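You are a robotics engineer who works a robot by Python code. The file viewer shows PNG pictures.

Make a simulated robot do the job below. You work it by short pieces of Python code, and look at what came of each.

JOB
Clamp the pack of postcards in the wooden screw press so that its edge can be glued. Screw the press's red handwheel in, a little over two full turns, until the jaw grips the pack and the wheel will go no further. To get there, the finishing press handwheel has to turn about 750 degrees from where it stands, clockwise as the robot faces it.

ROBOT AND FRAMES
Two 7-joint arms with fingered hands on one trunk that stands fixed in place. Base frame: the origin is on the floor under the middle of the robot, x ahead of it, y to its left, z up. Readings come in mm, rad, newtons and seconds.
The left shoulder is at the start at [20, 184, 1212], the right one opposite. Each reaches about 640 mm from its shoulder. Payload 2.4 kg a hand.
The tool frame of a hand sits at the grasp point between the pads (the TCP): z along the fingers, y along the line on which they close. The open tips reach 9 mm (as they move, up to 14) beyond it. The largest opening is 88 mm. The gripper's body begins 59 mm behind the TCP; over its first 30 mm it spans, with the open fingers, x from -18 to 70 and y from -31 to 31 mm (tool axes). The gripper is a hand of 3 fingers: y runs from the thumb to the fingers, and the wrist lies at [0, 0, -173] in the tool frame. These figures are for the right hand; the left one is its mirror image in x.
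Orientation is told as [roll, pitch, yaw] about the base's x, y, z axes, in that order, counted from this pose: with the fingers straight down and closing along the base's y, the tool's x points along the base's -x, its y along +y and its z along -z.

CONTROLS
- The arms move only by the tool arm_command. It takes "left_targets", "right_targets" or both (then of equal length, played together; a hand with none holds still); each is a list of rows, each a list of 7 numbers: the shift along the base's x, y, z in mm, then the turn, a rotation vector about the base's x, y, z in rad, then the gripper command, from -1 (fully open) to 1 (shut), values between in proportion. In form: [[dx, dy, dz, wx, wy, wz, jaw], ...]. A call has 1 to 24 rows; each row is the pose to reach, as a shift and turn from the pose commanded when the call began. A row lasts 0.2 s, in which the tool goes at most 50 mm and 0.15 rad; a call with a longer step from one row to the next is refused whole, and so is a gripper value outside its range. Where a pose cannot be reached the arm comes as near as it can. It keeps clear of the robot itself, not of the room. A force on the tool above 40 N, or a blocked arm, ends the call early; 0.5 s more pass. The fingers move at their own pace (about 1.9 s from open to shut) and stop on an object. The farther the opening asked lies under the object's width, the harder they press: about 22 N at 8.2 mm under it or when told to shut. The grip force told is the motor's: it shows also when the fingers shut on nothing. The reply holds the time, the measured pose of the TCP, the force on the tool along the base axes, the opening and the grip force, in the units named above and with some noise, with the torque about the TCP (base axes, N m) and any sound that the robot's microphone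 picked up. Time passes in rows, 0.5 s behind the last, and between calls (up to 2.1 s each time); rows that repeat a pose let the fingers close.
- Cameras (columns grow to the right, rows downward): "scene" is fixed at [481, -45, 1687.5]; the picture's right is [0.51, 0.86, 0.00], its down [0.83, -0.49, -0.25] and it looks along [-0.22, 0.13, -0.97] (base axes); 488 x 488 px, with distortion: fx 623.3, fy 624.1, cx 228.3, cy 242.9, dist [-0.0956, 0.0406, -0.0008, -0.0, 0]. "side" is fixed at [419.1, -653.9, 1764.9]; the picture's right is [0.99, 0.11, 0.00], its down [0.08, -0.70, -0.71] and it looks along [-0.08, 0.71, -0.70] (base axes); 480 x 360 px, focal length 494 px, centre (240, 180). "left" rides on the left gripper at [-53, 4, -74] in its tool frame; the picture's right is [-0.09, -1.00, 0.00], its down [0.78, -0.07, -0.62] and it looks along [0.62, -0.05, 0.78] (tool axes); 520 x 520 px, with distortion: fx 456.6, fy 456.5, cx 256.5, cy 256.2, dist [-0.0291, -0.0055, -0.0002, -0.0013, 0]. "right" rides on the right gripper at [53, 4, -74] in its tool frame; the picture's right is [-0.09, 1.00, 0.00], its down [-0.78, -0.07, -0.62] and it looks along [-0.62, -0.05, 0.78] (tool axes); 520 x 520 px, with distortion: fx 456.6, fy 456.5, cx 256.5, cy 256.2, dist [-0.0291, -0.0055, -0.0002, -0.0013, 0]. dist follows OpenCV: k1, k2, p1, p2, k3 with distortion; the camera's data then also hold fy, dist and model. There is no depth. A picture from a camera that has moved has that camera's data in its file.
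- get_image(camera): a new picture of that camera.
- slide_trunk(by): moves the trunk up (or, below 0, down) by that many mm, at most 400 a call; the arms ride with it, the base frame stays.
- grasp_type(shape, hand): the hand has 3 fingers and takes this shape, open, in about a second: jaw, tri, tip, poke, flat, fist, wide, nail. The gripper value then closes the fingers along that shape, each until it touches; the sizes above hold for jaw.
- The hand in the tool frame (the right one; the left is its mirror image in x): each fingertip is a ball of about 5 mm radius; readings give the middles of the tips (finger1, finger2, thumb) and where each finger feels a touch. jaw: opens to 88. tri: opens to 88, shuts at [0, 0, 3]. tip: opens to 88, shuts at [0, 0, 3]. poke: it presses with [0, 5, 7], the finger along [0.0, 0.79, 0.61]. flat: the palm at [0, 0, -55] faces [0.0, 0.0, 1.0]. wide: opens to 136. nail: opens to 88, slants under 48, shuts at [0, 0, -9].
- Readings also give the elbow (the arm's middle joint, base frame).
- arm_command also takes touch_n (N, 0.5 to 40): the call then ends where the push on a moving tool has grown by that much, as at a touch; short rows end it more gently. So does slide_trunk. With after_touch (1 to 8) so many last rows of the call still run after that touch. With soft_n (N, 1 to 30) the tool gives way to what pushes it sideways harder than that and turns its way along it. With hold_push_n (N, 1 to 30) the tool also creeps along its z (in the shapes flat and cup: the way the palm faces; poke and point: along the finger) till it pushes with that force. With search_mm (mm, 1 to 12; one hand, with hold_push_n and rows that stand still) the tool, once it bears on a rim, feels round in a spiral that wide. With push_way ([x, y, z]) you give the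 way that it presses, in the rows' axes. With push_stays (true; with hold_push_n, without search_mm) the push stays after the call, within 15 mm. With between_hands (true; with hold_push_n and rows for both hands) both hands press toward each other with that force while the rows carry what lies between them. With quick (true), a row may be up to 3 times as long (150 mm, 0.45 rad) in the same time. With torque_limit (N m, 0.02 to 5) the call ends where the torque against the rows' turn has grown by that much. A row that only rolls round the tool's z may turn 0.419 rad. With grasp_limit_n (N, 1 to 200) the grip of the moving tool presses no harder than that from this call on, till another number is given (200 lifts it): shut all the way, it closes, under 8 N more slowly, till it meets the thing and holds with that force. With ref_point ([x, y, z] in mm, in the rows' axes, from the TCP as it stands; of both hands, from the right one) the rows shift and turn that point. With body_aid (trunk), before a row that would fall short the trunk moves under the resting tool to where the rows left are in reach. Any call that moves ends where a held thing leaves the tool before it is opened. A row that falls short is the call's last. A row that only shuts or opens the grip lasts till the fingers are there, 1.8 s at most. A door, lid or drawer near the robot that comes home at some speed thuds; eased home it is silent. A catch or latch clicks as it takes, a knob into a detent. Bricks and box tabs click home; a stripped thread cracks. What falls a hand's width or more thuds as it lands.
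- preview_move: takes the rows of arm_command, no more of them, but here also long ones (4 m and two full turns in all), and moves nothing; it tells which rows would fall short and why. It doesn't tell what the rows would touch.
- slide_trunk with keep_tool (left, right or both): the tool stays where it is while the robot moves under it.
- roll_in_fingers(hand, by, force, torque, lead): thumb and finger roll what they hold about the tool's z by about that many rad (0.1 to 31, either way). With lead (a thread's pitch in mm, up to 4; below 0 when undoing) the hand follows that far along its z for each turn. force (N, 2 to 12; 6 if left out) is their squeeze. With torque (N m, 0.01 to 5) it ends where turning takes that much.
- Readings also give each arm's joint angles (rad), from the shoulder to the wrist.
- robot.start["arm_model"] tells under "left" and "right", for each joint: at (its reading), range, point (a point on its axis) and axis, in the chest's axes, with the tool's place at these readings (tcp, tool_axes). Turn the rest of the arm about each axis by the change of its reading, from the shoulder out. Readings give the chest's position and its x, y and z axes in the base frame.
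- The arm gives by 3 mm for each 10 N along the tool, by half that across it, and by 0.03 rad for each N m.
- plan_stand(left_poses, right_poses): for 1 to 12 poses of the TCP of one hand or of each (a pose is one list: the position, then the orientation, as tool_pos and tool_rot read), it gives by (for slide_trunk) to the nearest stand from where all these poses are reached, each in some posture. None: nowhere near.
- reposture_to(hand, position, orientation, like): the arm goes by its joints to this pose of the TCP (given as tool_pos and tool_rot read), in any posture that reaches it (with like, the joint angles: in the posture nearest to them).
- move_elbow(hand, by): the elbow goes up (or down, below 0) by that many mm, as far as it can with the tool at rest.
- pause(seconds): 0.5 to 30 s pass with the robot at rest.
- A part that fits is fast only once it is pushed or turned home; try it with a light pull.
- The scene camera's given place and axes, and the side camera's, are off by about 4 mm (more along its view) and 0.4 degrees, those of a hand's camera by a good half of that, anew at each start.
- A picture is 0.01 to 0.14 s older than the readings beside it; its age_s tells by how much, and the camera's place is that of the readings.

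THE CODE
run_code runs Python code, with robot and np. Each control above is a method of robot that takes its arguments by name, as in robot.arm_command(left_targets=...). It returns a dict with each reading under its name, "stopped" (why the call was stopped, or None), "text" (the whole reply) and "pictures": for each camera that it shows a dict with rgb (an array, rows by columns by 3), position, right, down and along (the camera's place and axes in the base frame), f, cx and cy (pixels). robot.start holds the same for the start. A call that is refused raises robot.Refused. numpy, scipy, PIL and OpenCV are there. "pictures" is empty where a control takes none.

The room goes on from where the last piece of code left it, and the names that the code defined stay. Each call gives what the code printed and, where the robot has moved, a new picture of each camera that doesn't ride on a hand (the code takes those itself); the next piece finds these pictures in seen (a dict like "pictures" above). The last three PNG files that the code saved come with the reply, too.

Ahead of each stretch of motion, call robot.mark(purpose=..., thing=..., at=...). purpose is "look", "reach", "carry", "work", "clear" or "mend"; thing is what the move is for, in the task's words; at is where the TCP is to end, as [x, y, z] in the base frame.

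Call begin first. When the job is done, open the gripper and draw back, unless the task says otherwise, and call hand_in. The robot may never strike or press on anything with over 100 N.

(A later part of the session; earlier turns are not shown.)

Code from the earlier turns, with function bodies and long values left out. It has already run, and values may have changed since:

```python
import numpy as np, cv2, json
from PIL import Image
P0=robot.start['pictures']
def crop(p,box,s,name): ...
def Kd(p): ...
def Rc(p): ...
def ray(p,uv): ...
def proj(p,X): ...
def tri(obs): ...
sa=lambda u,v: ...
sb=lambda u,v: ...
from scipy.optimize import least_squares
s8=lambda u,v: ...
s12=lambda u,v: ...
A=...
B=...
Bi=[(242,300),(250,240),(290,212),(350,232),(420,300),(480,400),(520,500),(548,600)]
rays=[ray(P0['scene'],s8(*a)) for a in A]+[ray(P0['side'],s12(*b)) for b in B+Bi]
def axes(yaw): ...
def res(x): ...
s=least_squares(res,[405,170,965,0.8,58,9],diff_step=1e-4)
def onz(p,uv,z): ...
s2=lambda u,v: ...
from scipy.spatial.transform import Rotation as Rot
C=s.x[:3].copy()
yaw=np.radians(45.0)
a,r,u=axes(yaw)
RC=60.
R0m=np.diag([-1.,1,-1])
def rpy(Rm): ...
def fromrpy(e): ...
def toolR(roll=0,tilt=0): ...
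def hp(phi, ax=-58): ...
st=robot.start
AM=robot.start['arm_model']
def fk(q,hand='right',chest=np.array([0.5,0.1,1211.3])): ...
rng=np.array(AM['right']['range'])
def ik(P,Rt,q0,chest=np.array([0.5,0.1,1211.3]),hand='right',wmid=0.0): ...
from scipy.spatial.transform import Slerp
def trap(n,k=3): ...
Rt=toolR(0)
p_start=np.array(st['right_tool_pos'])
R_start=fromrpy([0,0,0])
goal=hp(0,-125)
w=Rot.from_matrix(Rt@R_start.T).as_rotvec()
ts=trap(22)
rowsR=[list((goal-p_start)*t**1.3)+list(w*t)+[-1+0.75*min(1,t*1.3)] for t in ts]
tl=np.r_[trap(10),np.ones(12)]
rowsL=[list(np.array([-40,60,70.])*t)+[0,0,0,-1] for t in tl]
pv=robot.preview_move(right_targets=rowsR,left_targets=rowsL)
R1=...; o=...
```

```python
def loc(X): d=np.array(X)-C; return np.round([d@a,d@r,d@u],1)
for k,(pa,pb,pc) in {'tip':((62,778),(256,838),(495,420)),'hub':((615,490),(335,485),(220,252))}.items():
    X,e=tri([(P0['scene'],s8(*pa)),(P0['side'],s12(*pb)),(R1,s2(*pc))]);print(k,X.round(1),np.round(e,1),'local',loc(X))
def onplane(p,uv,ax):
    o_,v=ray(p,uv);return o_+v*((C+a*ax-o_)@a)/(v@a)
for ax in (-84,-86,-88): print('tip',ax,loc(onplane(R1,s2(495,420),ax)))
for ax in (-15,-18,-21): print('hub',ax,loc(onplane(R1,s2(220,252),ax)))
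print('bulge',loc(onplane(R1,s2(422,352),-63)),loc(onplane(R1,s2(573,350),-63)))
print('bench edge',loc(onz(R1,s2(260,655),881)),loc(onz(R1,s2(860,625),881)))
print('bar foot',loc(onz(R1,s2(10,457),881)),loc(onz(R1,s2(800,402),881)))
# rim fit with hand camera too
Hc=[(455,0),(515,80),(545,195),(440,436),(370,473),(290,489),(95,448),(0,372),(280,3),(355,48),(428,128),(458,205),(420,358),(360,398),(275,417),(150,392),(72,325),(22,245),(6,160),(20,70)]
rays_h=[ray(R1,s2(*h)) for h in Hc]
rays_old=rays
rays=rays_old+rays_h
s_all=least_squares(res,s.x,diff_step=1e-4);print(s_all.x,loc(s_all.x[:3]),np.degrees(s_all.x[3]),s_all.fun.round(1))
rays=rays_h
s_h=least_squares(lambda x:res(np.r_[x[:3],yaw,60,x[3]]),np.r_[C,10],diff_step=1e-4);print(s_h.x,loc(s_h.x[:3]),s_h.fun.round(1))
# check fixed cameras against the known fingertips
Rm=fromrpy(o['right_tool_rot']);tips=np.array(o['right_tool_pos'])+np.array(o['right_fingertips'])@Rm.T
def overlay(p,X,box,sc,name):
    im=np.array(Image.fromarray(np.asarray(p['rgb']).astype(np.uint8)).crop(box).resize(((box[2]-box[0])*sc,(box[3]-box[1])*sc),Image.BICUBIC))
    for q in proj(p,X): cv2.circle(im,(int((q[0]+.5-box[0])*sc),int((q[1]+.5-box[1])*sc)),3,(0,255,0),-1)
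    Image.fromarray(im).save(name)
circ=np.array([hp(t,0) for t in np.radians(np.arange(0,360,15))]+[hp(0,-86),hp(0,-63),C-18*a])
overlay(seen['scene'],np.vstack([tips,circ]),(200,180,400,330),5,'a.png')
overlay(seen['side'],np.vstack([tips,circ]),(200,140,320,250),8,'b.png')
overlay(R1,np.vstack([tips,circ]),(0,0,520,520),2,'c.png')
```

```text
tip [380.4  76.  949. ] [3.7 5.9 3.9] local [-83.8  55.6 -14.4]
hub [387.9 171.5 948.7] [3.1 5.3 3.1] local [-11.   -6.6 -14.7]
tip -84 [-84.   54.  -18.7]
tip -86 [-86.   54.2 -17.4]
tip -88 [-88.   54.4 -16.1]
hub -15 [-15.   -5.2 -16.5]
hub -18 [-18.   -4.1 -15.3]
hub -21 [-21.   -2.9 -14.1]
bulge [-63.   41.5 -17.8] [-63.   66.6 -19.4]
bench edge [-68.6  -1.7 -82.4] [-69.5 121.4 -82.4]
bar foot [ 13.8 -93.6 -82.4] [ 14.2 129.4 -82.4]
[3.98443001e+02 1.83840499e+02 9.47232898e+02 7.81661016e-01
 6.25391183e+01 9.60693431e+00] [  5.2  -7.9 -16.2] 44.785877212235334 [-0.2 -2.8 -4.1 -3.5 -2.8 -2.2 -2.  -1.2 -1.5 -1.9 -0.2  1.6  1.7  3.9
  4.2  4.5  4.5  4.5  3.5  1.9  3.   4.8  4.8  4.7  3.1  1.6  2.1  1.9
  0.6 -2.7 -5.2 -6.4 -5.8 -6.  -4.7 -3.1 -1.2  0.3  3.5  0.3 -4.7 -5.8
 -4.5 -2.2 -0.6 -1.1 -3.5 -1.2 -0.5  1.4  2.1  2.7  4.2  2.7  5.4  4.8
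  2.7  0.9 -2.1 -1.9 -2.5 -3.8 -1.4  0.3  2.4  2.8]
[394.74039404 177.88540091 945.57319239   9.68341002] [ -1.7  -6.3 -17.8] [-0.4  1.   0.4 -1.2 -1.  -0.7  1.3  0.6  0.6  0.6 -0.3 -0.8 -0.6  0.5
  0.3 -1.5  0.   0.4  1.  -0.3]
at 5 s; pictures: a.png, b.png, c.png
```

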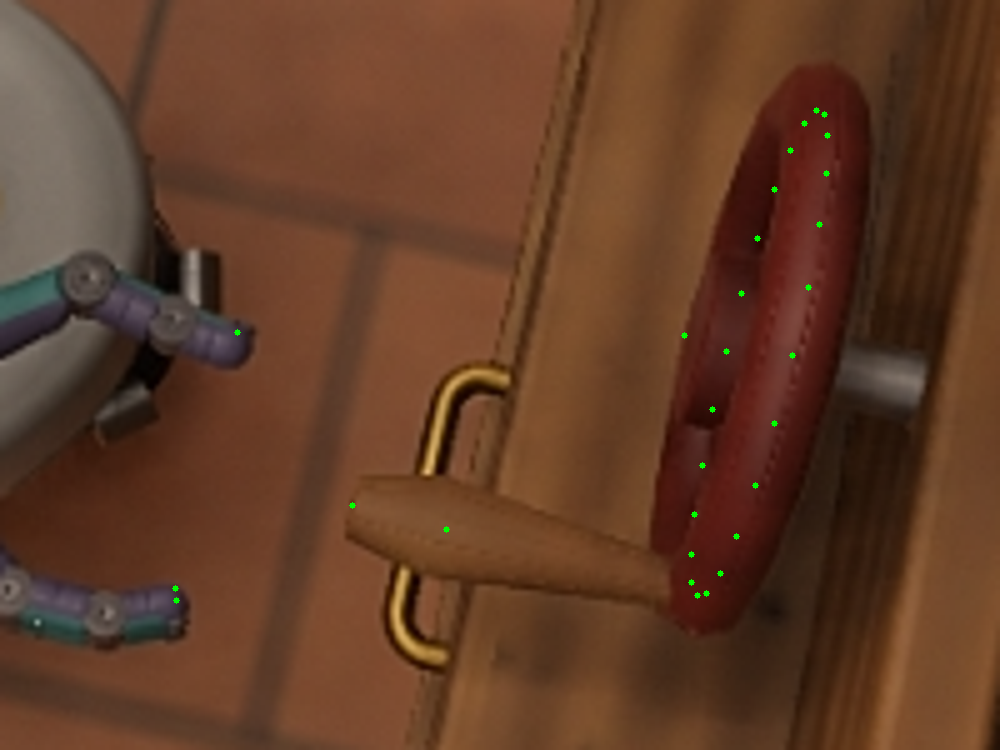

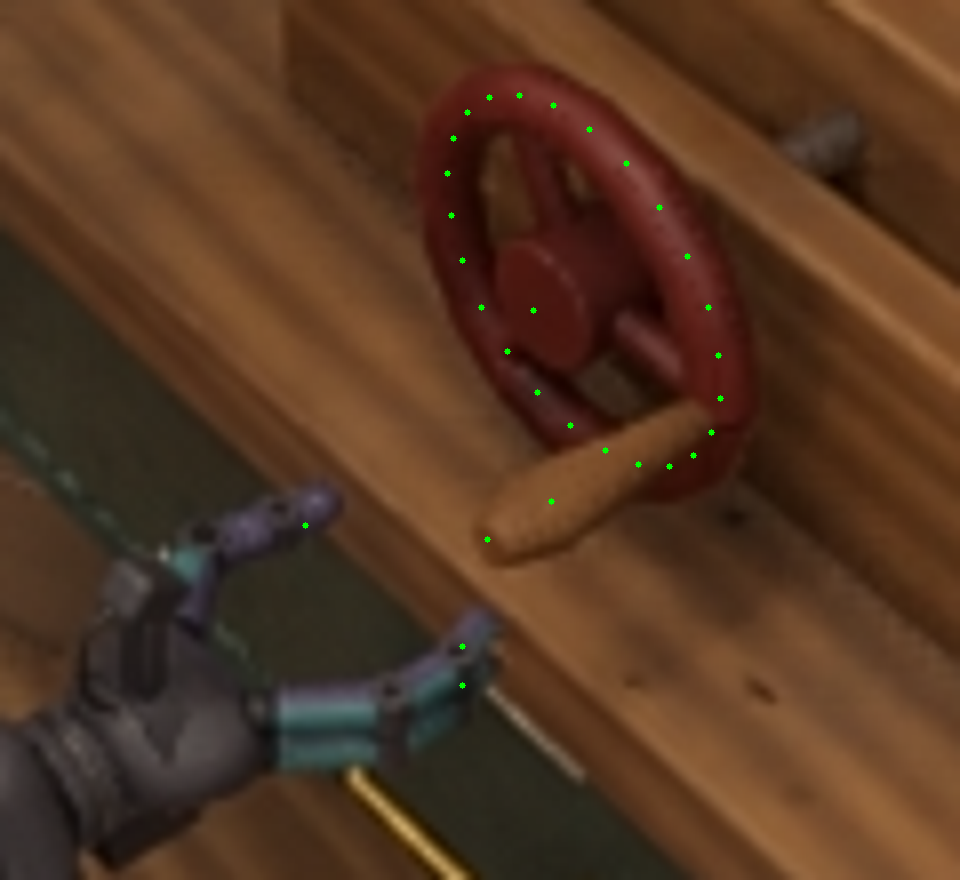

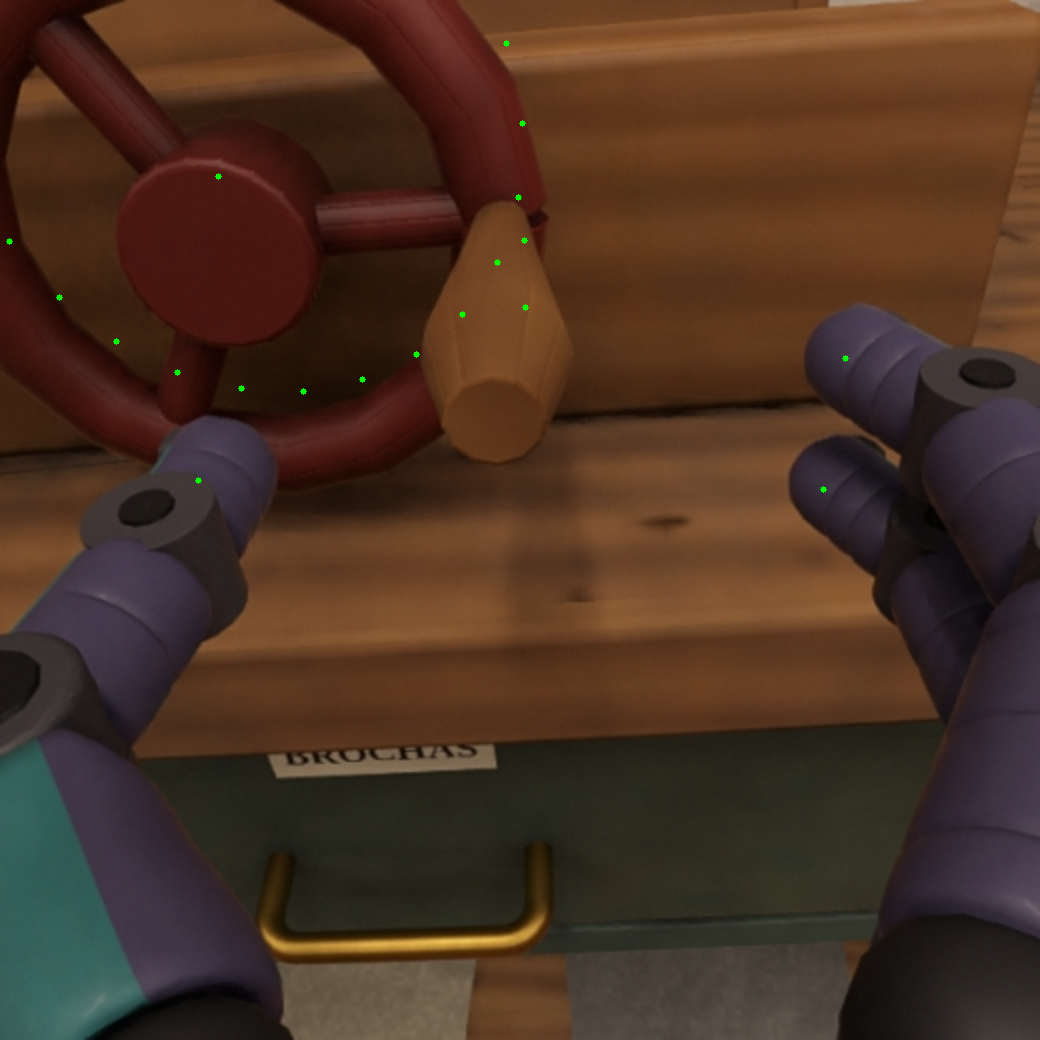

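```python
def adj(p,d):
    q=dict(p);Rm_=Rc(p);q['position']=np.array(p['position'])+Rm_.T@d[:3]
    Rn=Rm_@Rot.from_rotvec(d[3:]).as_matrix().T
    q['right'],q['down'],q['along']=Rn;return q
s5=lambda u,v:(200+u/5-.5,180+v/5-.5)
s8b=lambda u,v:(200+u/8-.5,140+v/8-.5)
tipobs={'scene':[(0,s5(168,602)),(2,s5(230,345))],'side':[(0,s8b(477,625)),(1,s8b(478,660)),(2,s8b(318,503))],'hand':[(0,s2(860,359)),(1,s2(840,486)),(2,s2(222,472))]}
cams0={'scene':P0['scene'],'side':P0['side'],'hand':R1}
rimobs={'scene':[s8(*x) for x in A],'side':[s12(*x) for x in B+Bi],'hand':[s2(*x) for x in Hc]}
th2=np.linspace(0,2*np.pi,721)
def model(x):
    cams={k:adj(cams0[k],x[6*i:6*i+6]) for i,k in enumerate(cams0)}
    return cams,x[18:21],x[21],x[22],x[23],x[24],x[25],x[26],x[27],x[28]
def bres(x):
    cams,Cc,yw,Rr,rt,ph,rc,axt,axh,zb=model(x);a_,r_,u_=axes(yw);out=[]
    for i,k in enumerate(cams0):
        f=.55 if k=='hand' else 1
        out+=list(x[6*i:6*i+3]/(f*np.array([4,4,7])))+list(x[6*i+3:6*i+6]/(f*np.radians(.4)))
    pts=Cc+Rr*(np.outer(np.cos(th2),r_)+np.outer(np.sin(th2),u_))
    sg={'scene':.6,'side':.6,'hand':2.}
    for k in cams:
        for uv in rimobs[k]:
            o_,v=ray(cams[k],uv);d=pts-o_;d=d-np.outer(d@v,v);out.append((np.linalg.norm(d,axis=1).min()-rt)/1.5)
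        for i,uv in tipobs[k]: out+=list((proj(cams[k],tips[i])[0]-uv)/(sg[k]*1.5))
    tp=Cc+a_*axt+rc*(r_*np.cos(ph)-u_*np.sin(ph));hb=Cc+a_*axh
    for X,obs in [(tp,{'scene':s8(62,778),'side':s12(256,838),'hand':s2(495,420)}),(hb,{'side':s12(335,485),'hand':s2(220,252)})]:
        for k,uv in obs.items(): out+=list((proj(cams[k],X)[0]-uv)/sg[k])
    # bench edge and bar foot, along r
    e=[onz(cams['scene'],s2(660,270),zb)@a_,onz(cams['scene'],s2(500,960),zb)@a_,onz(cams['hand'],s2(260,655),zb)@a_,onz(cams['hand'],s2(860,625),zb)@a_]
    out+=list((np.array(e)-np.mean(e))/2.5)
    e=[onz(cams['scene'],sa(372,997),zb)@a_,onz(cams['side'],sb(555,795),zb)@a_,onz(cams['hand'],s2(10,457),zb)@a_,onz(cams['hand'],s2(800,402),zb)@a_]
    out+=list((np.array(e)-np.mean(e))/2.5)
    out+=list((onz(cams['scene'],sa(533,1082),zb+3)-onz(cams['side'],sb(663,752),zb+3))[:2]/2)
    return np.array(out)
x0=np.r_[np.zeros(18),C-[0,0,12],yaw,60,10,0,60,-86,-18,870]
xs=np.r_[np.tile([1,1,1,.002,.002,.002],3),1,1,1,.01,1,1,.02,1,1,1,1]
def jac(x):
    f0=bres(x);return np.column_stack([(bres(x+np.eye(len(x))[i]*xs[i]*.05)-f0)/(xs[i]*.05) for i in range(len(x))])
sb_=least_squares(bres,x0,jac=jac,x_scale=xs,max_nfev=20)
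x=sb_.x;print(x[:18].reshape(3,6).round(4));print(x[18:].round(3),np.degrees(x[[21,24]]),'cost',2*sb_.cost,len(sb_.fun))
print('sd',np.sqrt(np.diag(np.linalg.inv(sb_.jac.T@sb_.jac)))[18:].round(2));print(sb_.fun.round(1))
cams,Cn,*_=model(x);print(loc(Cn))
print('bench edge',loc(onz(cams['hand'],s2(260,655),x[28])))
```

```text
[[-7.8840e-01 -1.2391e+00  6.1152e+00  4.9000e-03  2.0000e-04 -1.6000e-03]
 [ 8.8110e-01  8.2330e-01 -4.2214e+00 -5.3000e-03  3.1000e-03  4.2000e-03]
 [-1.8332e+00  5.0530e-01 -8.9280e-01  5.0000e-04 -1.1000e-03 -2.0000e-04]]
[ 3.95563e+02  1.83826e+02  9.44244e+02  7.85000e-01  6.16530e+01
  9.99300e+00 -1.30000e-02  6.27740e+01 -8.80240e+01 -1.31800e+01
  8.59123e+02] [45.00115063 -0.74488742] cost 34.64396130070752 120
sd [0.73 1.18 0.99 0.01 0.44 0.21 0.02 0.87 1.02 1.29 2.06]
[-0.2 -0.3  0.9  0.7  0.  -0.2  0.2  0.2 -0.6 -0.8  0.4  0.6 -0.8  0.2
 -0.2  0.1 -0.3 -0.1  0.3  0.1 -0.   0.   0.1  0.3  0.3  0.7  0.4 -0.1
  0.3 -0.1 -1.   0.2  0.4  0.5  0.5  0.6  0.4  0.2 -0.4  0.6 -0.4  0.1
 -0.6  0.3  0.2  0.3 -0.5 -1.2 -0.1  0.4  1.   0.4  0.  -0.4 -0.3 -0.9
 -0.6 -0.1 -0.2 -1.2 -0.  -0.1 -0.8 -1.3 -0.6  0.7  1.4  0.3  0.5 -0.4
  0.3  0.2  0.8 -0.1 -0.4  0.6  0.2 -0.7 -0.6 -0.3  1.   0.5  0.5  0.5
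 -0.1 -0.5 -0.5  0.2  0.  -1.2 -0.2  0.2  0.6 -0.2  0.1 -0.6 -0.5  0.1
 -0.5  0.7  0.4 -1.1 -0.1  0.2  0.9  0.   0.9 -0.8 -0.7  1.1  0.3 -0.2
  0.2 -0.3  0.3  0.2 -0.4 -0.1  0.3 -0.8]
[  3.1  -9.9 -19.1]
bench edge [ -48.2  -14.  -104.3]
at 5 s; pictures: none, as the robot has not moved
```

```python
C=x[18:21].copy();RC=62.3;phi0=np.radians(-0.7);cal=x.copy()
cmd=goal.copy()
g=hp(phi0,-61)
d=g-cmd;da=(d@a)*a;dl=d-da
ts=trap(7,2)
rows=[list(da*t+dl*min(1,np.sin(min(1,t/0.6)*np.pi/2)))+[0,0,0,-0.25] for t in ts]
robot.mark(purpose='reach',thing='crank handle of the red handwheel',at=[float(v) for v in g])
o=robot.arm_command(right_targets=rows);print(o['text']);cmd=g.copy()
R2=robot.get_image(camera='right')['pictures']['right']
R2c=adj(R2,cal[12:18])
overlay(R2c,np.array([hp(phi0,-88),hp(phi0,-65),C-13*a]),(0,0,520,520),2,'a.png')
sc=robot.get_image(camera='scene')['pictures']['scene'];crop(sc,(200,180,400,330),5,'b.png')
print(g)
```

```text
time_s: 8.0
left_tool_pos: [271.6, 238.1, 1182.9]
left_tool_rot: [-0.001, 0.001, 0.002]
left_force: [0.1, 0.0, -0.2]
left_wrist_torque: [-0.01, -0.01, 0.02]
left_opening: 87.8
left_gripper_force: 0.0
left_shape: jaw
left_fingertips: [[-7.7, 49.3, 3.2], [8.1, 48.8, 3.0], [0.3, -49.4, 2.8]]
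left_joint angles: [2.964, -0.192, -0.384, 1.991, 0.278, -1.07, 1.08]
left_elbow: [86.5, 145.8, 1441.6]
right_tool_pos: [395.0, 97.7, 944.4]
right_tool_rot: [0.575, 1.567, -1.778]
right_force: [-0.4, -0.6, -0.5]
right_wrist_torque: [-0.03, 0.0, -0.01]
right_opening: 55.1
right_gripper_force: 0.1
right_shape: jaw
right_fingertips: [[8.2, 31.9, 3.8], [-8.0, 31.9, 4.3], [-0.2, -33.5, 3.1]]
right_joint angles: [0.305, 0.019, 2.347, 1.288, -0.278, -0.084, -1.066]
right_elbow: [108.2, -171.8, 990.4]
right joints allow a turn about the tool's z of: [5.411, -2.793]
trunk travel left (down, up): [-425.0, 405.0]
chest position: [0.4, 0.1, 1211.7]
chest axes: [[1.0, 0.0, -0.0002], [0.0, 1.0, 0.0], [0.0002, 0.0, 1.0]]
[396.47928726  96.64310187 945.00467911]
at 8 s; pictures: scene, side, a.png, b.png
```

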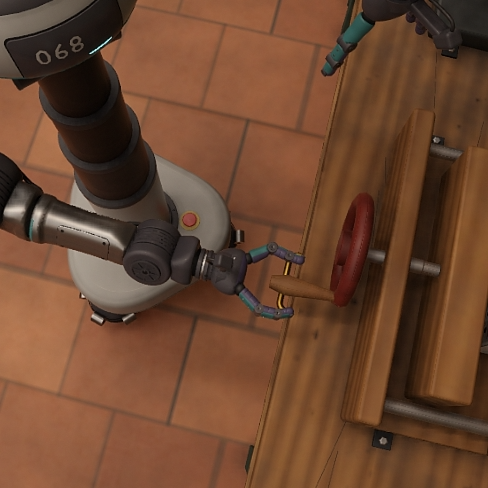

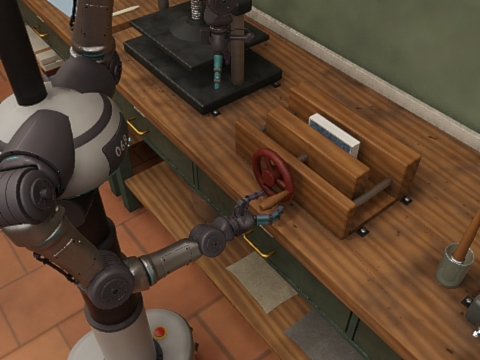

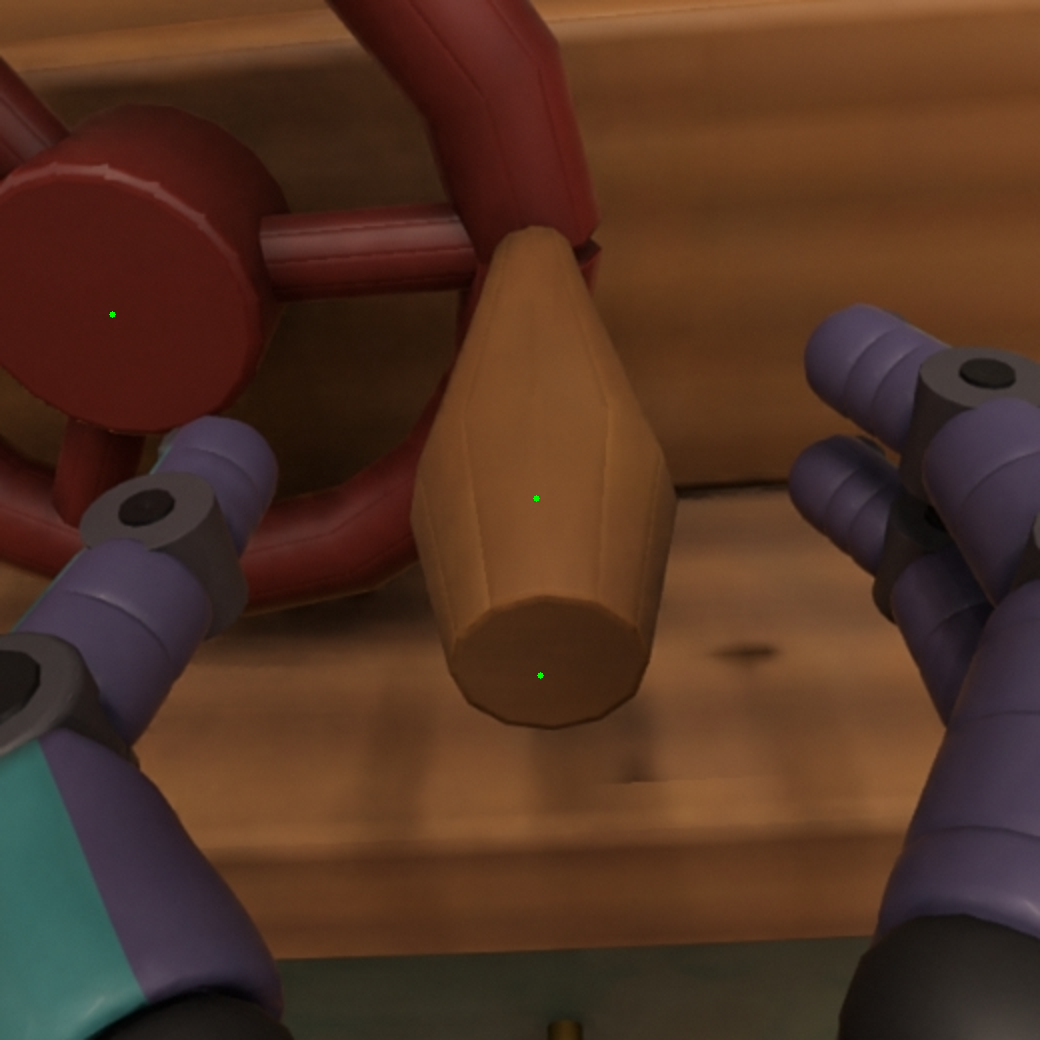

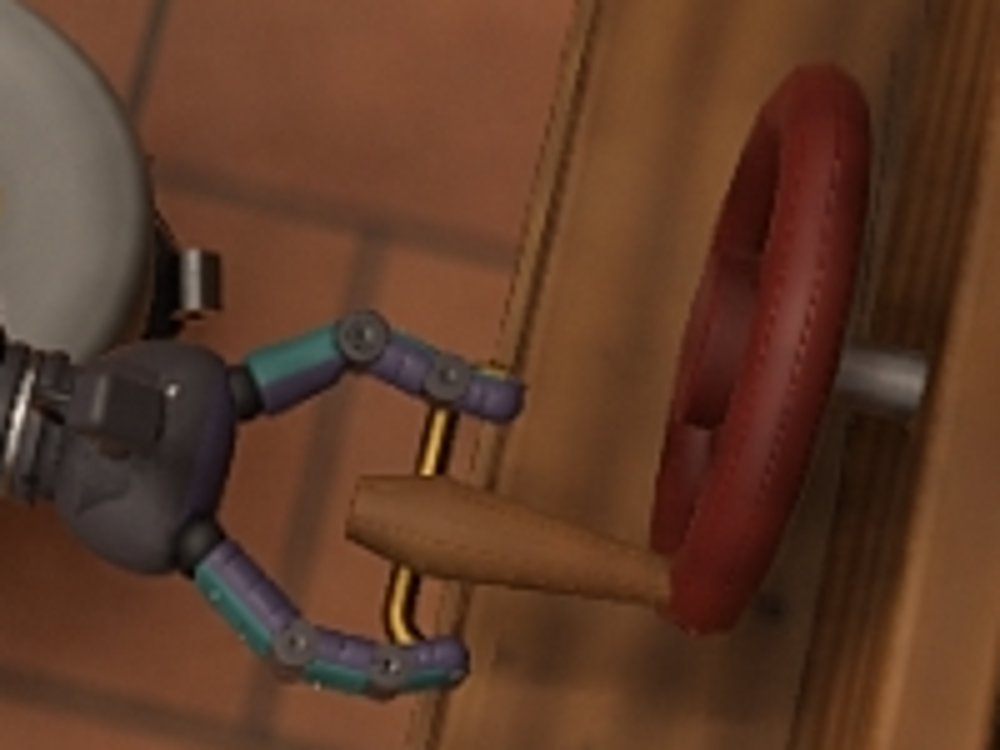

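```python
AX=-61
for k0 in (0,):
    rows=[list(hp(phi0+np.radians(p),AX)-cmd)+[0,0,0,1] for p in np.arange(1,25)*32.]
    pv=robot.preview_move(right_targets=rows);print(pv['text'])
q=np.array(o['right_joint angles'])
for p in range(0,361,30):
    q,e=ik(hp(np.radians(p),AX),Rt,q,wmid=0.3);print('  ',p,q.round(2),round(e,1),fk(q)[2][3].round())
if 'every row is in reach' in pv['text']:
    robot.mark(purpose='reach',thing='crank handle of the red handwheel',at=[float(v) for v in cmd])
    o=robot.arm_command(right_targets=[[0,0,0,0,0,0,1]]);print(o['text'])
    R3=robot.get_image(camera='right')['pictures']['right'];crop(R3,(0,0,520,520),2,'a.png')
```

```text
every row is in reach
right fingertips at the last pose, as now bent (base frame): [[407.0, 91.0, 908.0], [407.0, 91.0, 892.0], [361.0, 136.0, 900.0]]
   0 [ 0.3   0.01  2.36  1.27 -0.28 -0.1  -1.07] 0.0 [ 109. -168.  988.]
   30 [ 0.28 -0.07  2.42  1.08 -0.29 -0.25 -1.16] 0.0 [ 104. -149.  989.]
   60 [ 0.24 -0.17  2.48  0.92 -0.29 -0.37 -1.28] 0.0 [  97. -127.  991.]
   90 [ 0.19 -0.25  2.51  0.86 -0.29 -0.41 -1.39] 0.0 [  85. -109.  992.]
   120 [ 0.11 -0.31  2.5   0.93 -0.3  -0.36 -1.46] 0.0 [ 66. -97. 992.]
   150 [ 0.02 -0.32  2.46  1.1  -0.32 -0.24 -1.5 ] 0.0 [ 46. -93. 990.]
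   180 [-0.02 -0.31  2.4   1.29 -0.32 -0.09 -1.49] 0.0 [ 35. -95. 988.]
   210 [ 0.   -0.26  2.35  1.46 -0.29  0.07 -1.46] 0.0 [  39. -105.  985.]
   240 [ 0.08 -0.18  2.33  1.57 -0.23  0.19 -1.41] 0.0 [  57. -122.  982.]
   270 [ 0.18 -0.09  2.32  1.61 -0.15  0.23 -1.35] 0.0 [  81. -144.  982.]
   300 [ 0.26 -0.    2.32  1.57 -0.09  0.18 -1.29] 0.0 [  99. -165.  985.]
   330 [ 0.31  0.04  2.32  1.45 -0.06  0.06 -1.26] 0.0 [ 110. -175.  988.]
   360 [ 0.31  0.02  2.33  1.27 -0.07 -0.09 -1.26] 0.0 [ 112. -171.  989.]
time_s: 10.3
left_tool_pos: [271.7, 238.5, 1182.7]
left_tool_rot: [-0.001, 0.001, 0.002]
left_force: [-0.6, 0.1, 0.1]
left_mean force: [-0.13, -0.08, -0.03]
left_wrist_torque: [0.0, -0.01, -0.02]
left_opening: 87.8
left_gripper_force: 0.0
left_shape: jaw
left_fingertips: [[-7.7, 49.3, 3.2], [8.1, 48.8, 3.0], [0.3, -49.4, 2.8]]
left_joint angles: [2.964, -0.192, -0.384, 1.991, 0.278, -1.07, 1.08]
left_elbow: [86.5, 145.8, 1441.6]
right_tool_pos: [396.9, 96.8, 946.0]
right_tool_rot: [0.624, 1.567, -1.726]
right_force: [1.8, 2.4, 0.7]
right_mean force: [0.25, 0.23, 0.19]
right_wrist_torque: [0.02, 0.01, -0.02]
right_opening: 16.1
right_gripper_force: 22.0
right_shape: jaw
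right_fingertips: [[8.1, 10.7, 2.9], [-7.9, 12.3, 3.9], [0.1, -14.3, 1.6]]
right_touch: [[6.5, 10.1, 2.5], [-6.7, 10.7, 3.2], [-0.2, -10.6, 2.7]]
right_joint angles: [0.309, 0.017, 2.347, 1.285, -0.278, -0.084, -1.066]
right_elbow: [106.8, -169.1, 992.1]
right joints allow a turn about the tool's z of: [5.411, -2.793]
trunk travel left (down, up): [-425.0, 405.0]
chest position: [0.6, 0.5, 1211.7]
chest axes: [[1.0, 0.0001, -0.0003], [-0.0001, 1.0, -0.0003], [0.0003, 0.0003, 1.0]]
at 10 s; pictures: scene, side, a.png
```

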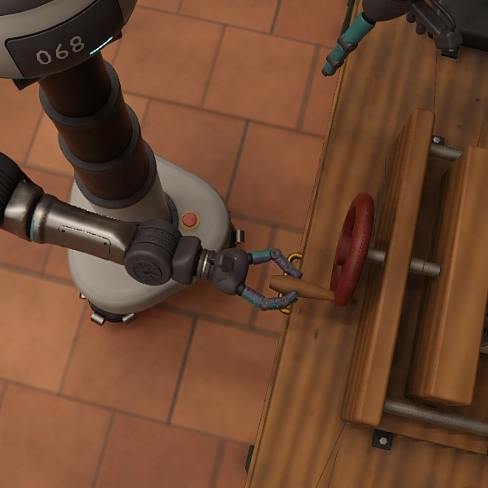

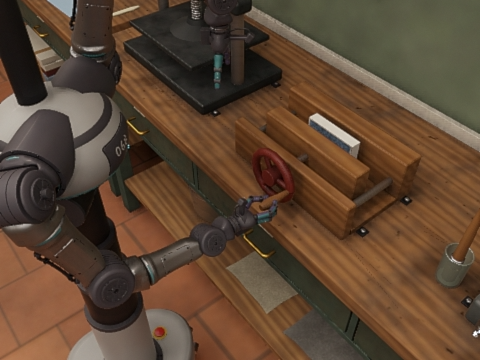

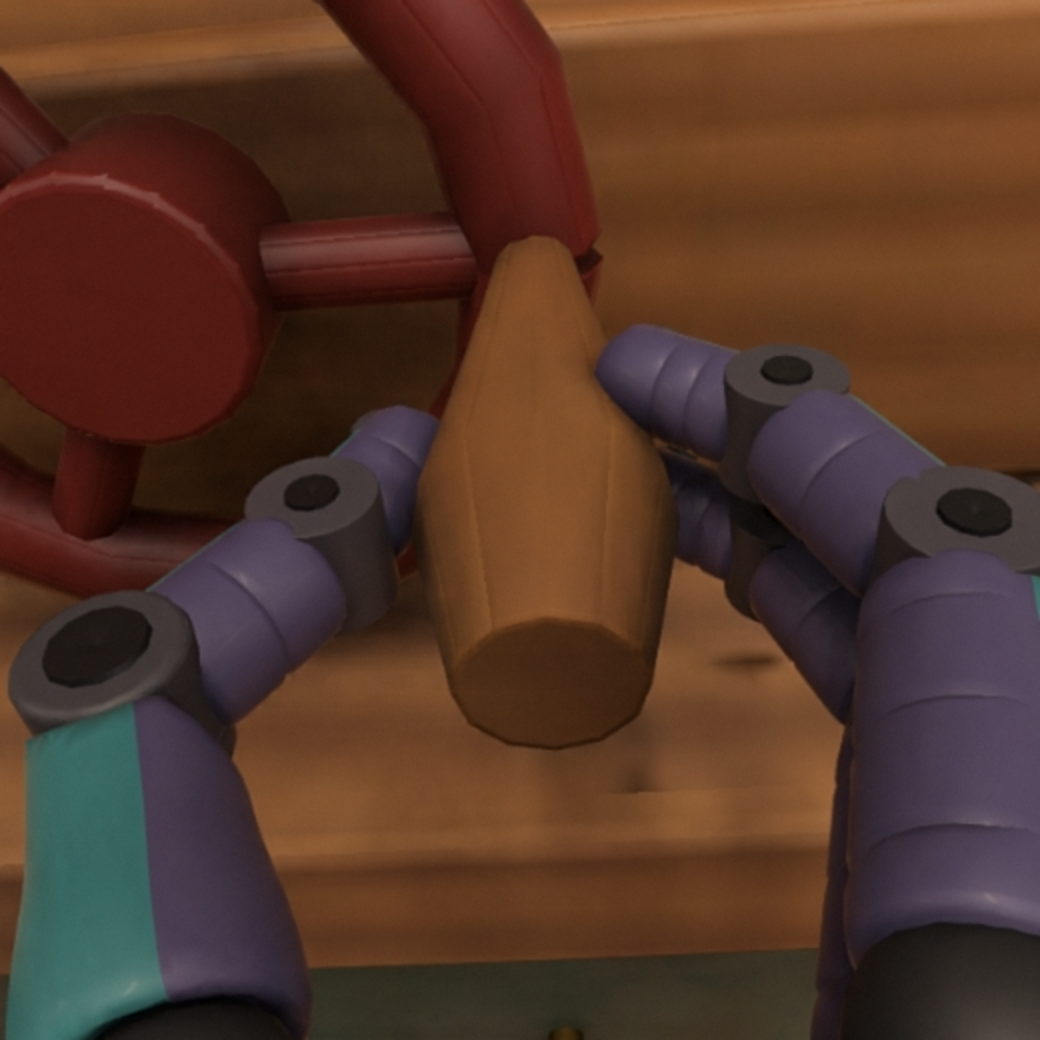

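```python
ang=0.;log=[]
def report(o):
    ph=phi0+np.radians(ang);rad=r*np.cos(ph)-u*np.sin(ph);tan=-r*np.sin(ph)-u*np.cos(ph)
    F=np.array(o.get('right_mean force',o['right_force']));P=np.array(o['right_tool_pos']);d=P-C
    pm=np.degrees(np.arctan2(-d@u,d@r)-phi0);pm=ang+((pm-ang+180)%360-180)
    print(f"t {o['time_s']} cmd {ang:.0f} meas {pm:.1f} rad {np.hypot(d@u,d@r):.1f} ax {d@a:.1f} | F tan {F@tan:.1f} rad {F@rad:.1f} ax {F@a:.1f} | torque {o['right_wrist_torque']} open {o['right_opening']} grip {o['right_gripper_force']} stopped {o['stopped']}")
    print('   tips',o['right_fingertips'],'touch',o.get('right_touch'),'q',o['right_joint angles'],'chest',o['chest position'])
    for ln in o['text'].split('\n'):
        if not ln.startswith(('left','right_','time_s','chest','trunk','right joints')): print('   >>',ln)
    log.append((ang,pm,F@tan,F@rad,F@a))
def crank(to,n,k=2,dax=0.,**kw):
    global ang,cmd,AX,o
    ts=trap(n,k) if k else np.arange(1,n+1)/n
    pts=[hp(phi0+np.radians(ang+(to-ang)*t),AX+dax*t) for t in ts]
    robot.mark(purpose='work',thing='red handwheel of the screw press',at=[float(v) for v in pts[-1]])
    o=robot.arm_command(right_targets=[list(p-cmd)+[0,0,0,1] for p in pts],**kw)
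    ang=to;AX+=dax;cmd=pts[-1];report(o);return o
def look():
    global Rn,Sn
    Rn=robot.get_image(camera='right')['pictures']['right'];crop(Rn,(0,0,520,520),2,'a.png')
    Sn=robot.get_image(camera='scene')['pictures']['scene'];crop(Sn,(200,150,488,400),4,'b.png')
crank(90,9);look()
```

```text
t 12.7 cmd 90 meas 86.1 rad 67.3 ax -61.0 | F tan -8.5 rad 10.4 ax 3.4 | torque [0.26, 0.33, -0.09] open 13.7 grip 21.7 stopped None
   tips [[8.7, 25.0, 6.3], [-7.6, -3.4, -3.1], [0.0, -1.6, -2.1]] touch [[7.7, 22.3, 4.6], [-3.9, 11.0, -6.4], [-0.5, 0.1, -2.1]] q [0.234, -0.208, 2.395, 0.853, -0.031, -0.393, -1.518] chest [2.2, 0.4, 1210.9]
at 13 s; pictures: scene, side, a.png, b.png
```

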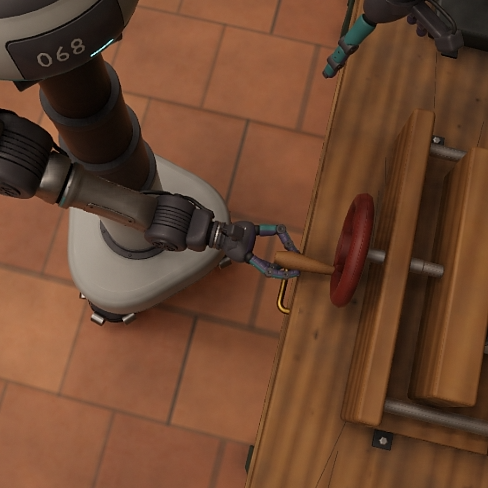

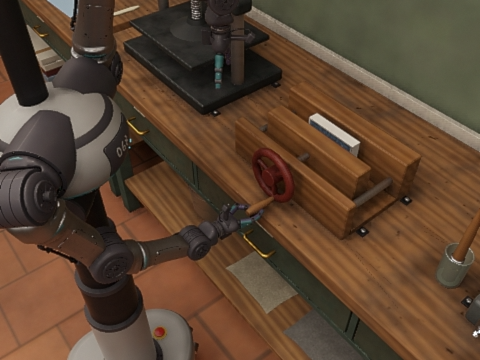

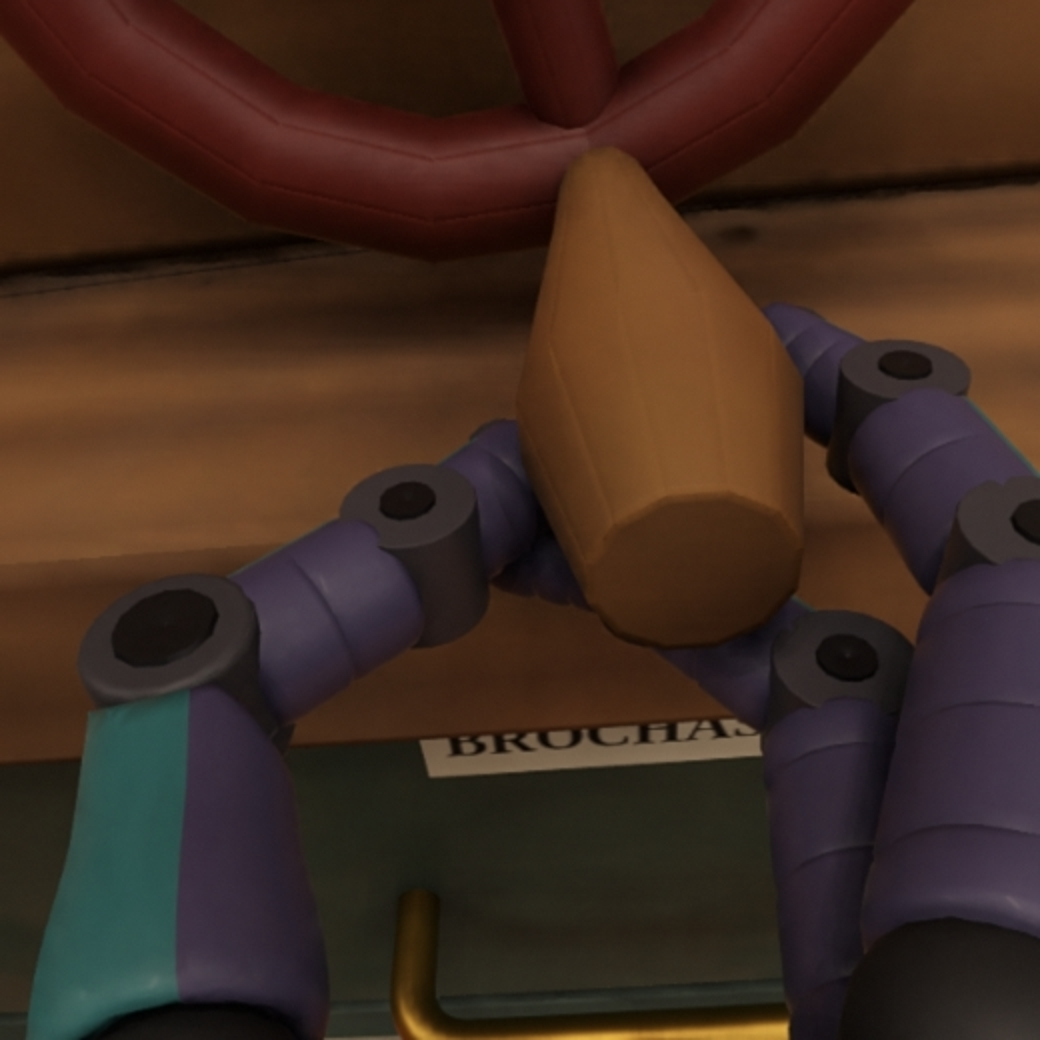

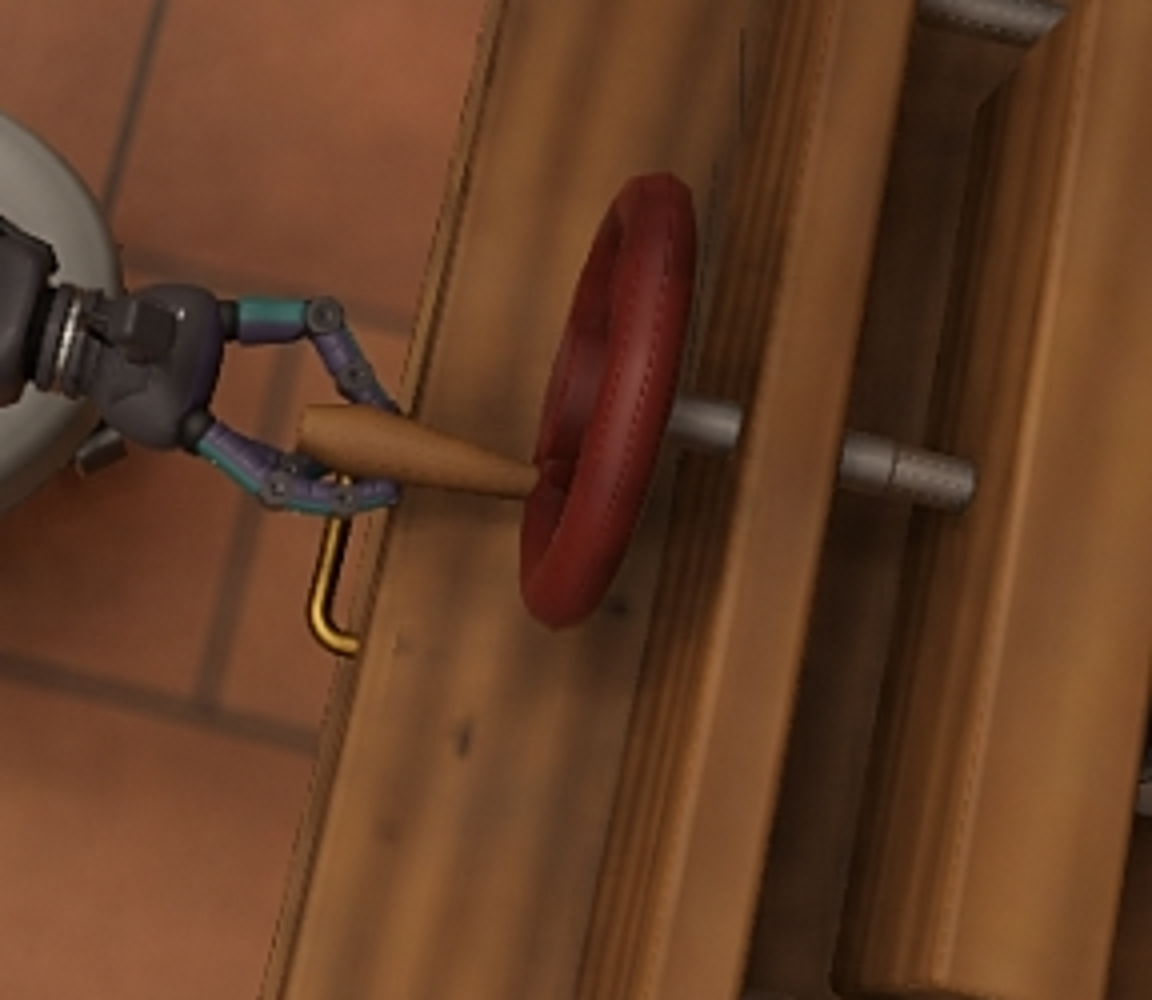

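```python
print([l for l in o['text'].split('\n') if 'allow' in l], o['right_tool_pos'],o['right_tool_rot'])
Rc4=adj(Rn,cal[12:18]);Rc3=adj(R3,cal[12:18])
def pol(X):
    d=X-C;return round(np.degrees(np.arctan2(-d@u,d@r)),1),round(np.hypot(d@u,d@r),1),round(d@a,1)
def fitcircle(p,uvs,rad=None):
    out=[]
    for ax in (-84,-86,-88,-90):
        X=np.array([onplane(p,s2(*q),ax) for q in uvs]);Y=np.c_[(X-C)@r,(X-C)@u]
        s_=least_squares(lambda c:np.linalg.norm(Y-c[:2],axis=1)-c[2],np.r_[Y.mean(0),8])
        c=s_.x;print(ax,c.round(1),pol(C+a*ax+r*c[0]+u*c[1]),'vertex angles',np.degrees(np.arctan2(-(Y[:,1]-c[1]),Y[:,0]-c[0])).round())
fitcircle(adj(R1,cal[12:18]),[(441,418),(460,387),(495,378),(530,387),(549,418),(535,450),(497,463),(458,450)])
fitcircle(adj(R2,cal[12:18]),[(448,660),(487,610),(545,596),(603,602),(643,635),(636,693),(603,718),(555,728),(503,723),(465,699)])
fitcircle(Rc3,[(452,680),(487,635),(545,619),(605,623),(647,660),(640,712),(605,740),(555,748),(505,742),(467,718)])
fitcircle(Rc4,[(580,570),(610,520),(665,495),(735,494),(785,518),(802,560),(795,600),(755,635),(690,647),(630,640),(592,607)])
print('spoke end',pol(onplane(Rc4,s2(567,90),0)),pol(onplane(Rc4,s2(550,2),0)),'at start',pol(onplane(Rc3,s2(440,255),0)),pol(onplane(Rc3,s2(280,268),0)))
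print('hub',loc(onplane(Rc3,s2(105,308),-13)),loc(onplane(adj(R1,cal[12:18]),s2(220,252),-13)))
print('hub tri',loc(tri([(Rc3,s2(105,308)),(adj(R1,cal[12:18]),s2(220,252))])[0]))
crop(R3,(200,280,350,390),7,'a.png');crop(Rn,(270,225,420,335),7,'b.png')
def rowsfor(seq):
    # seq of (wheel angle deg, roll deg)
    return [list(hp(np.radians(p),AX)-cmd)+list(a*np.radians(ro))+[0] for p,ro in seq]
for end in (300,330,360,390):
    seq=[(p,p-90) for p in np.linspace(76,76+end,23)]
    print(end,robot.preview_move(right_targets=rowsfor(seq))['text'])
```

```text
["right joints allow a turn about the tool's z of: [5.061, -1.571]"] [356.2, 136.9, 877.2] [-0.726, 1.547, -3.083]
-84 [61.9 -2.   8. ] (np.float64(1.8), np.float64(62.0), np.float64(-84.0)) vertex angles [-171. -126.  -85.  -45.   -0.   45.   94.  143.]
-86 [62.1 -0.7  7.9] (np.float64(0.6), np.float64(62.1), np.float64(-86.0)) vertex angles [-171. -126.  -85.  -45.   -0.   45.   94.  143.]
-88 [62.3  0.6  7.8] (np.float64(-0.5), np.float64(62.3), np.float64(-88.0)) vertex angles [-171. -126.  -85.  -45.   -0.   45.   94.  143.]
-90 [62.4  1.9  7.6] (np.float64(-1.7), np.float64(62.5), np.float64(-90.0)) vertex angles [-171. -126.  -85.  -45.   -0.   45.   94.  143.]
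-84 [62.9 -2.6  8.5] (np.float64(2.4), np.float64(62.9), np.float64(-84.0)) vertex angles [-170. -123.  -89.  -57.  -22.   29.   59.   90.  122.  154.]
-86 [62.9 -0.4  8.2] (np.float64(0.4), np.float64(62.9), np.float64(-86.0)) vertex angles [-170. -123.  -89.  -57.  -22.   29.   59.   90.  122.  154.]
-88 [63.   1.8  7.9] (np.float64(-1.7), np.float64(63.0), np.float64(-88.0)) vertex angles [-170. -123.  -89.  -57.  -22.   29.   59.   90.  122.  154.]
-90 [63.1  4.1  7.5] (np.float64(-3.7), np.float64(63.2), np.float64(-90.0)) vertex angles [-170. -123.  -89.  -57.  -22.   29.   59.   90.  122.  154.]
-84 [62.2 -2.2  8.4] (np.float64(2.0), np.float64(62.3), np.float64(-84.0)) vertex angles [-169. -126.  -91.  -59.  -20.   27.   60.   92.  123.  156.]
-86 [62.3  0.1  8.1] (np.float64(-0.1), np.float64(62.3), np.float64(-86.0)) vertex angles [-169. -126.  -91.  -59.  -20.   27.   60.   92.  123.  156.]
-88 [62.4  2.5  7.7] (np.float64(-2.3), np.float64(62.4), np.float64(-88.0)) vertex angles [-169. -126.  -91.  -59.  -20.   27.   60.   92.  123.  156.]
-90 [62.4  4.8  7.4] (np.float64(-4.4), np.float64(62.6), np.float64(-90.0)) vertex angles [-169. -126.  -91.  -59.  -20.   27.   60.   92.  123.  156.]
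-84 [ 17.2 -61.4   8.4] (np.float64(74.4), np.float64(63.8), np.float64(-84.0)) vertex angles [-170. -135. -105.  -70.  -38.   -5.   23.   54.   90.  126.  162.]
-86 [ 16.8 -59.5   8.1] (np.float64(74.2), np.float64(61.9), np.float64(-86.0)) vertex angles [-170. -135. -105.  -70.  -38.   -5.   23.   54.   90.  126.  162.]
-88 [ 16.5 -57.6   7.8] (np.float64(74.0), np.float64(59.9), np.float64(-88.0)) vertex angles [-170. -135. -105.  -70.  -38.   -5.   23.   54.   90.  126.  162.]
-90 [ 16.1 -55.7   7.4] (np.float64(73.8), np.float64(57.9), np.float64(-90.0)) vertex angles [-170. -135. -105.  -70.  -38.   -5.   23.   54.   90.  126.  162.]
spoke end (np.float64(75.1), np.float64(49.2), np.float64(0.0)) (np.float64(73.0), np.float64(38.0), np.float64(0.0)) at start (np.float64(-2.0), np.float64(47.5), np.float64(0.0)) (np.float64(-3.9), np.float64(22.4), np.float64(0.0))
hub [-13.   -0.7   3. ] [-13.    0.8   0.8]
hub tri [-18.3   2.4   4.1]
300 every row is in reach
right fingertips at the last pose, as now bent (base frame): [[398.0, 103.0, 954.0], [397.0, 91.0, 923.0], [393.0, 97.0, 926.0]]
330 every row is in reach
right fingertips at the last pose, as now bent (base frame): [[396.0, 106.0, 924.0], [383.0, 106.0, 893.0], [380.0, 110.0, 899.0]]
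360 every row is in reach
right fingertips at the last pose, as now bent (base frame): [[383.0, 119.0, 899.0], [360.0, 129.0, 876.0], [360.0, 130.0, 884.0]]
390 every row is in reach
right fingertips at the last pose, as now bent (base frame): [[363.0, 139.0, 886.0], [334.0, 154.0, 879.0], [337.0, 153.0, 886.0]]
at 13 s; pictures: scene, side, a.png, b.png
```

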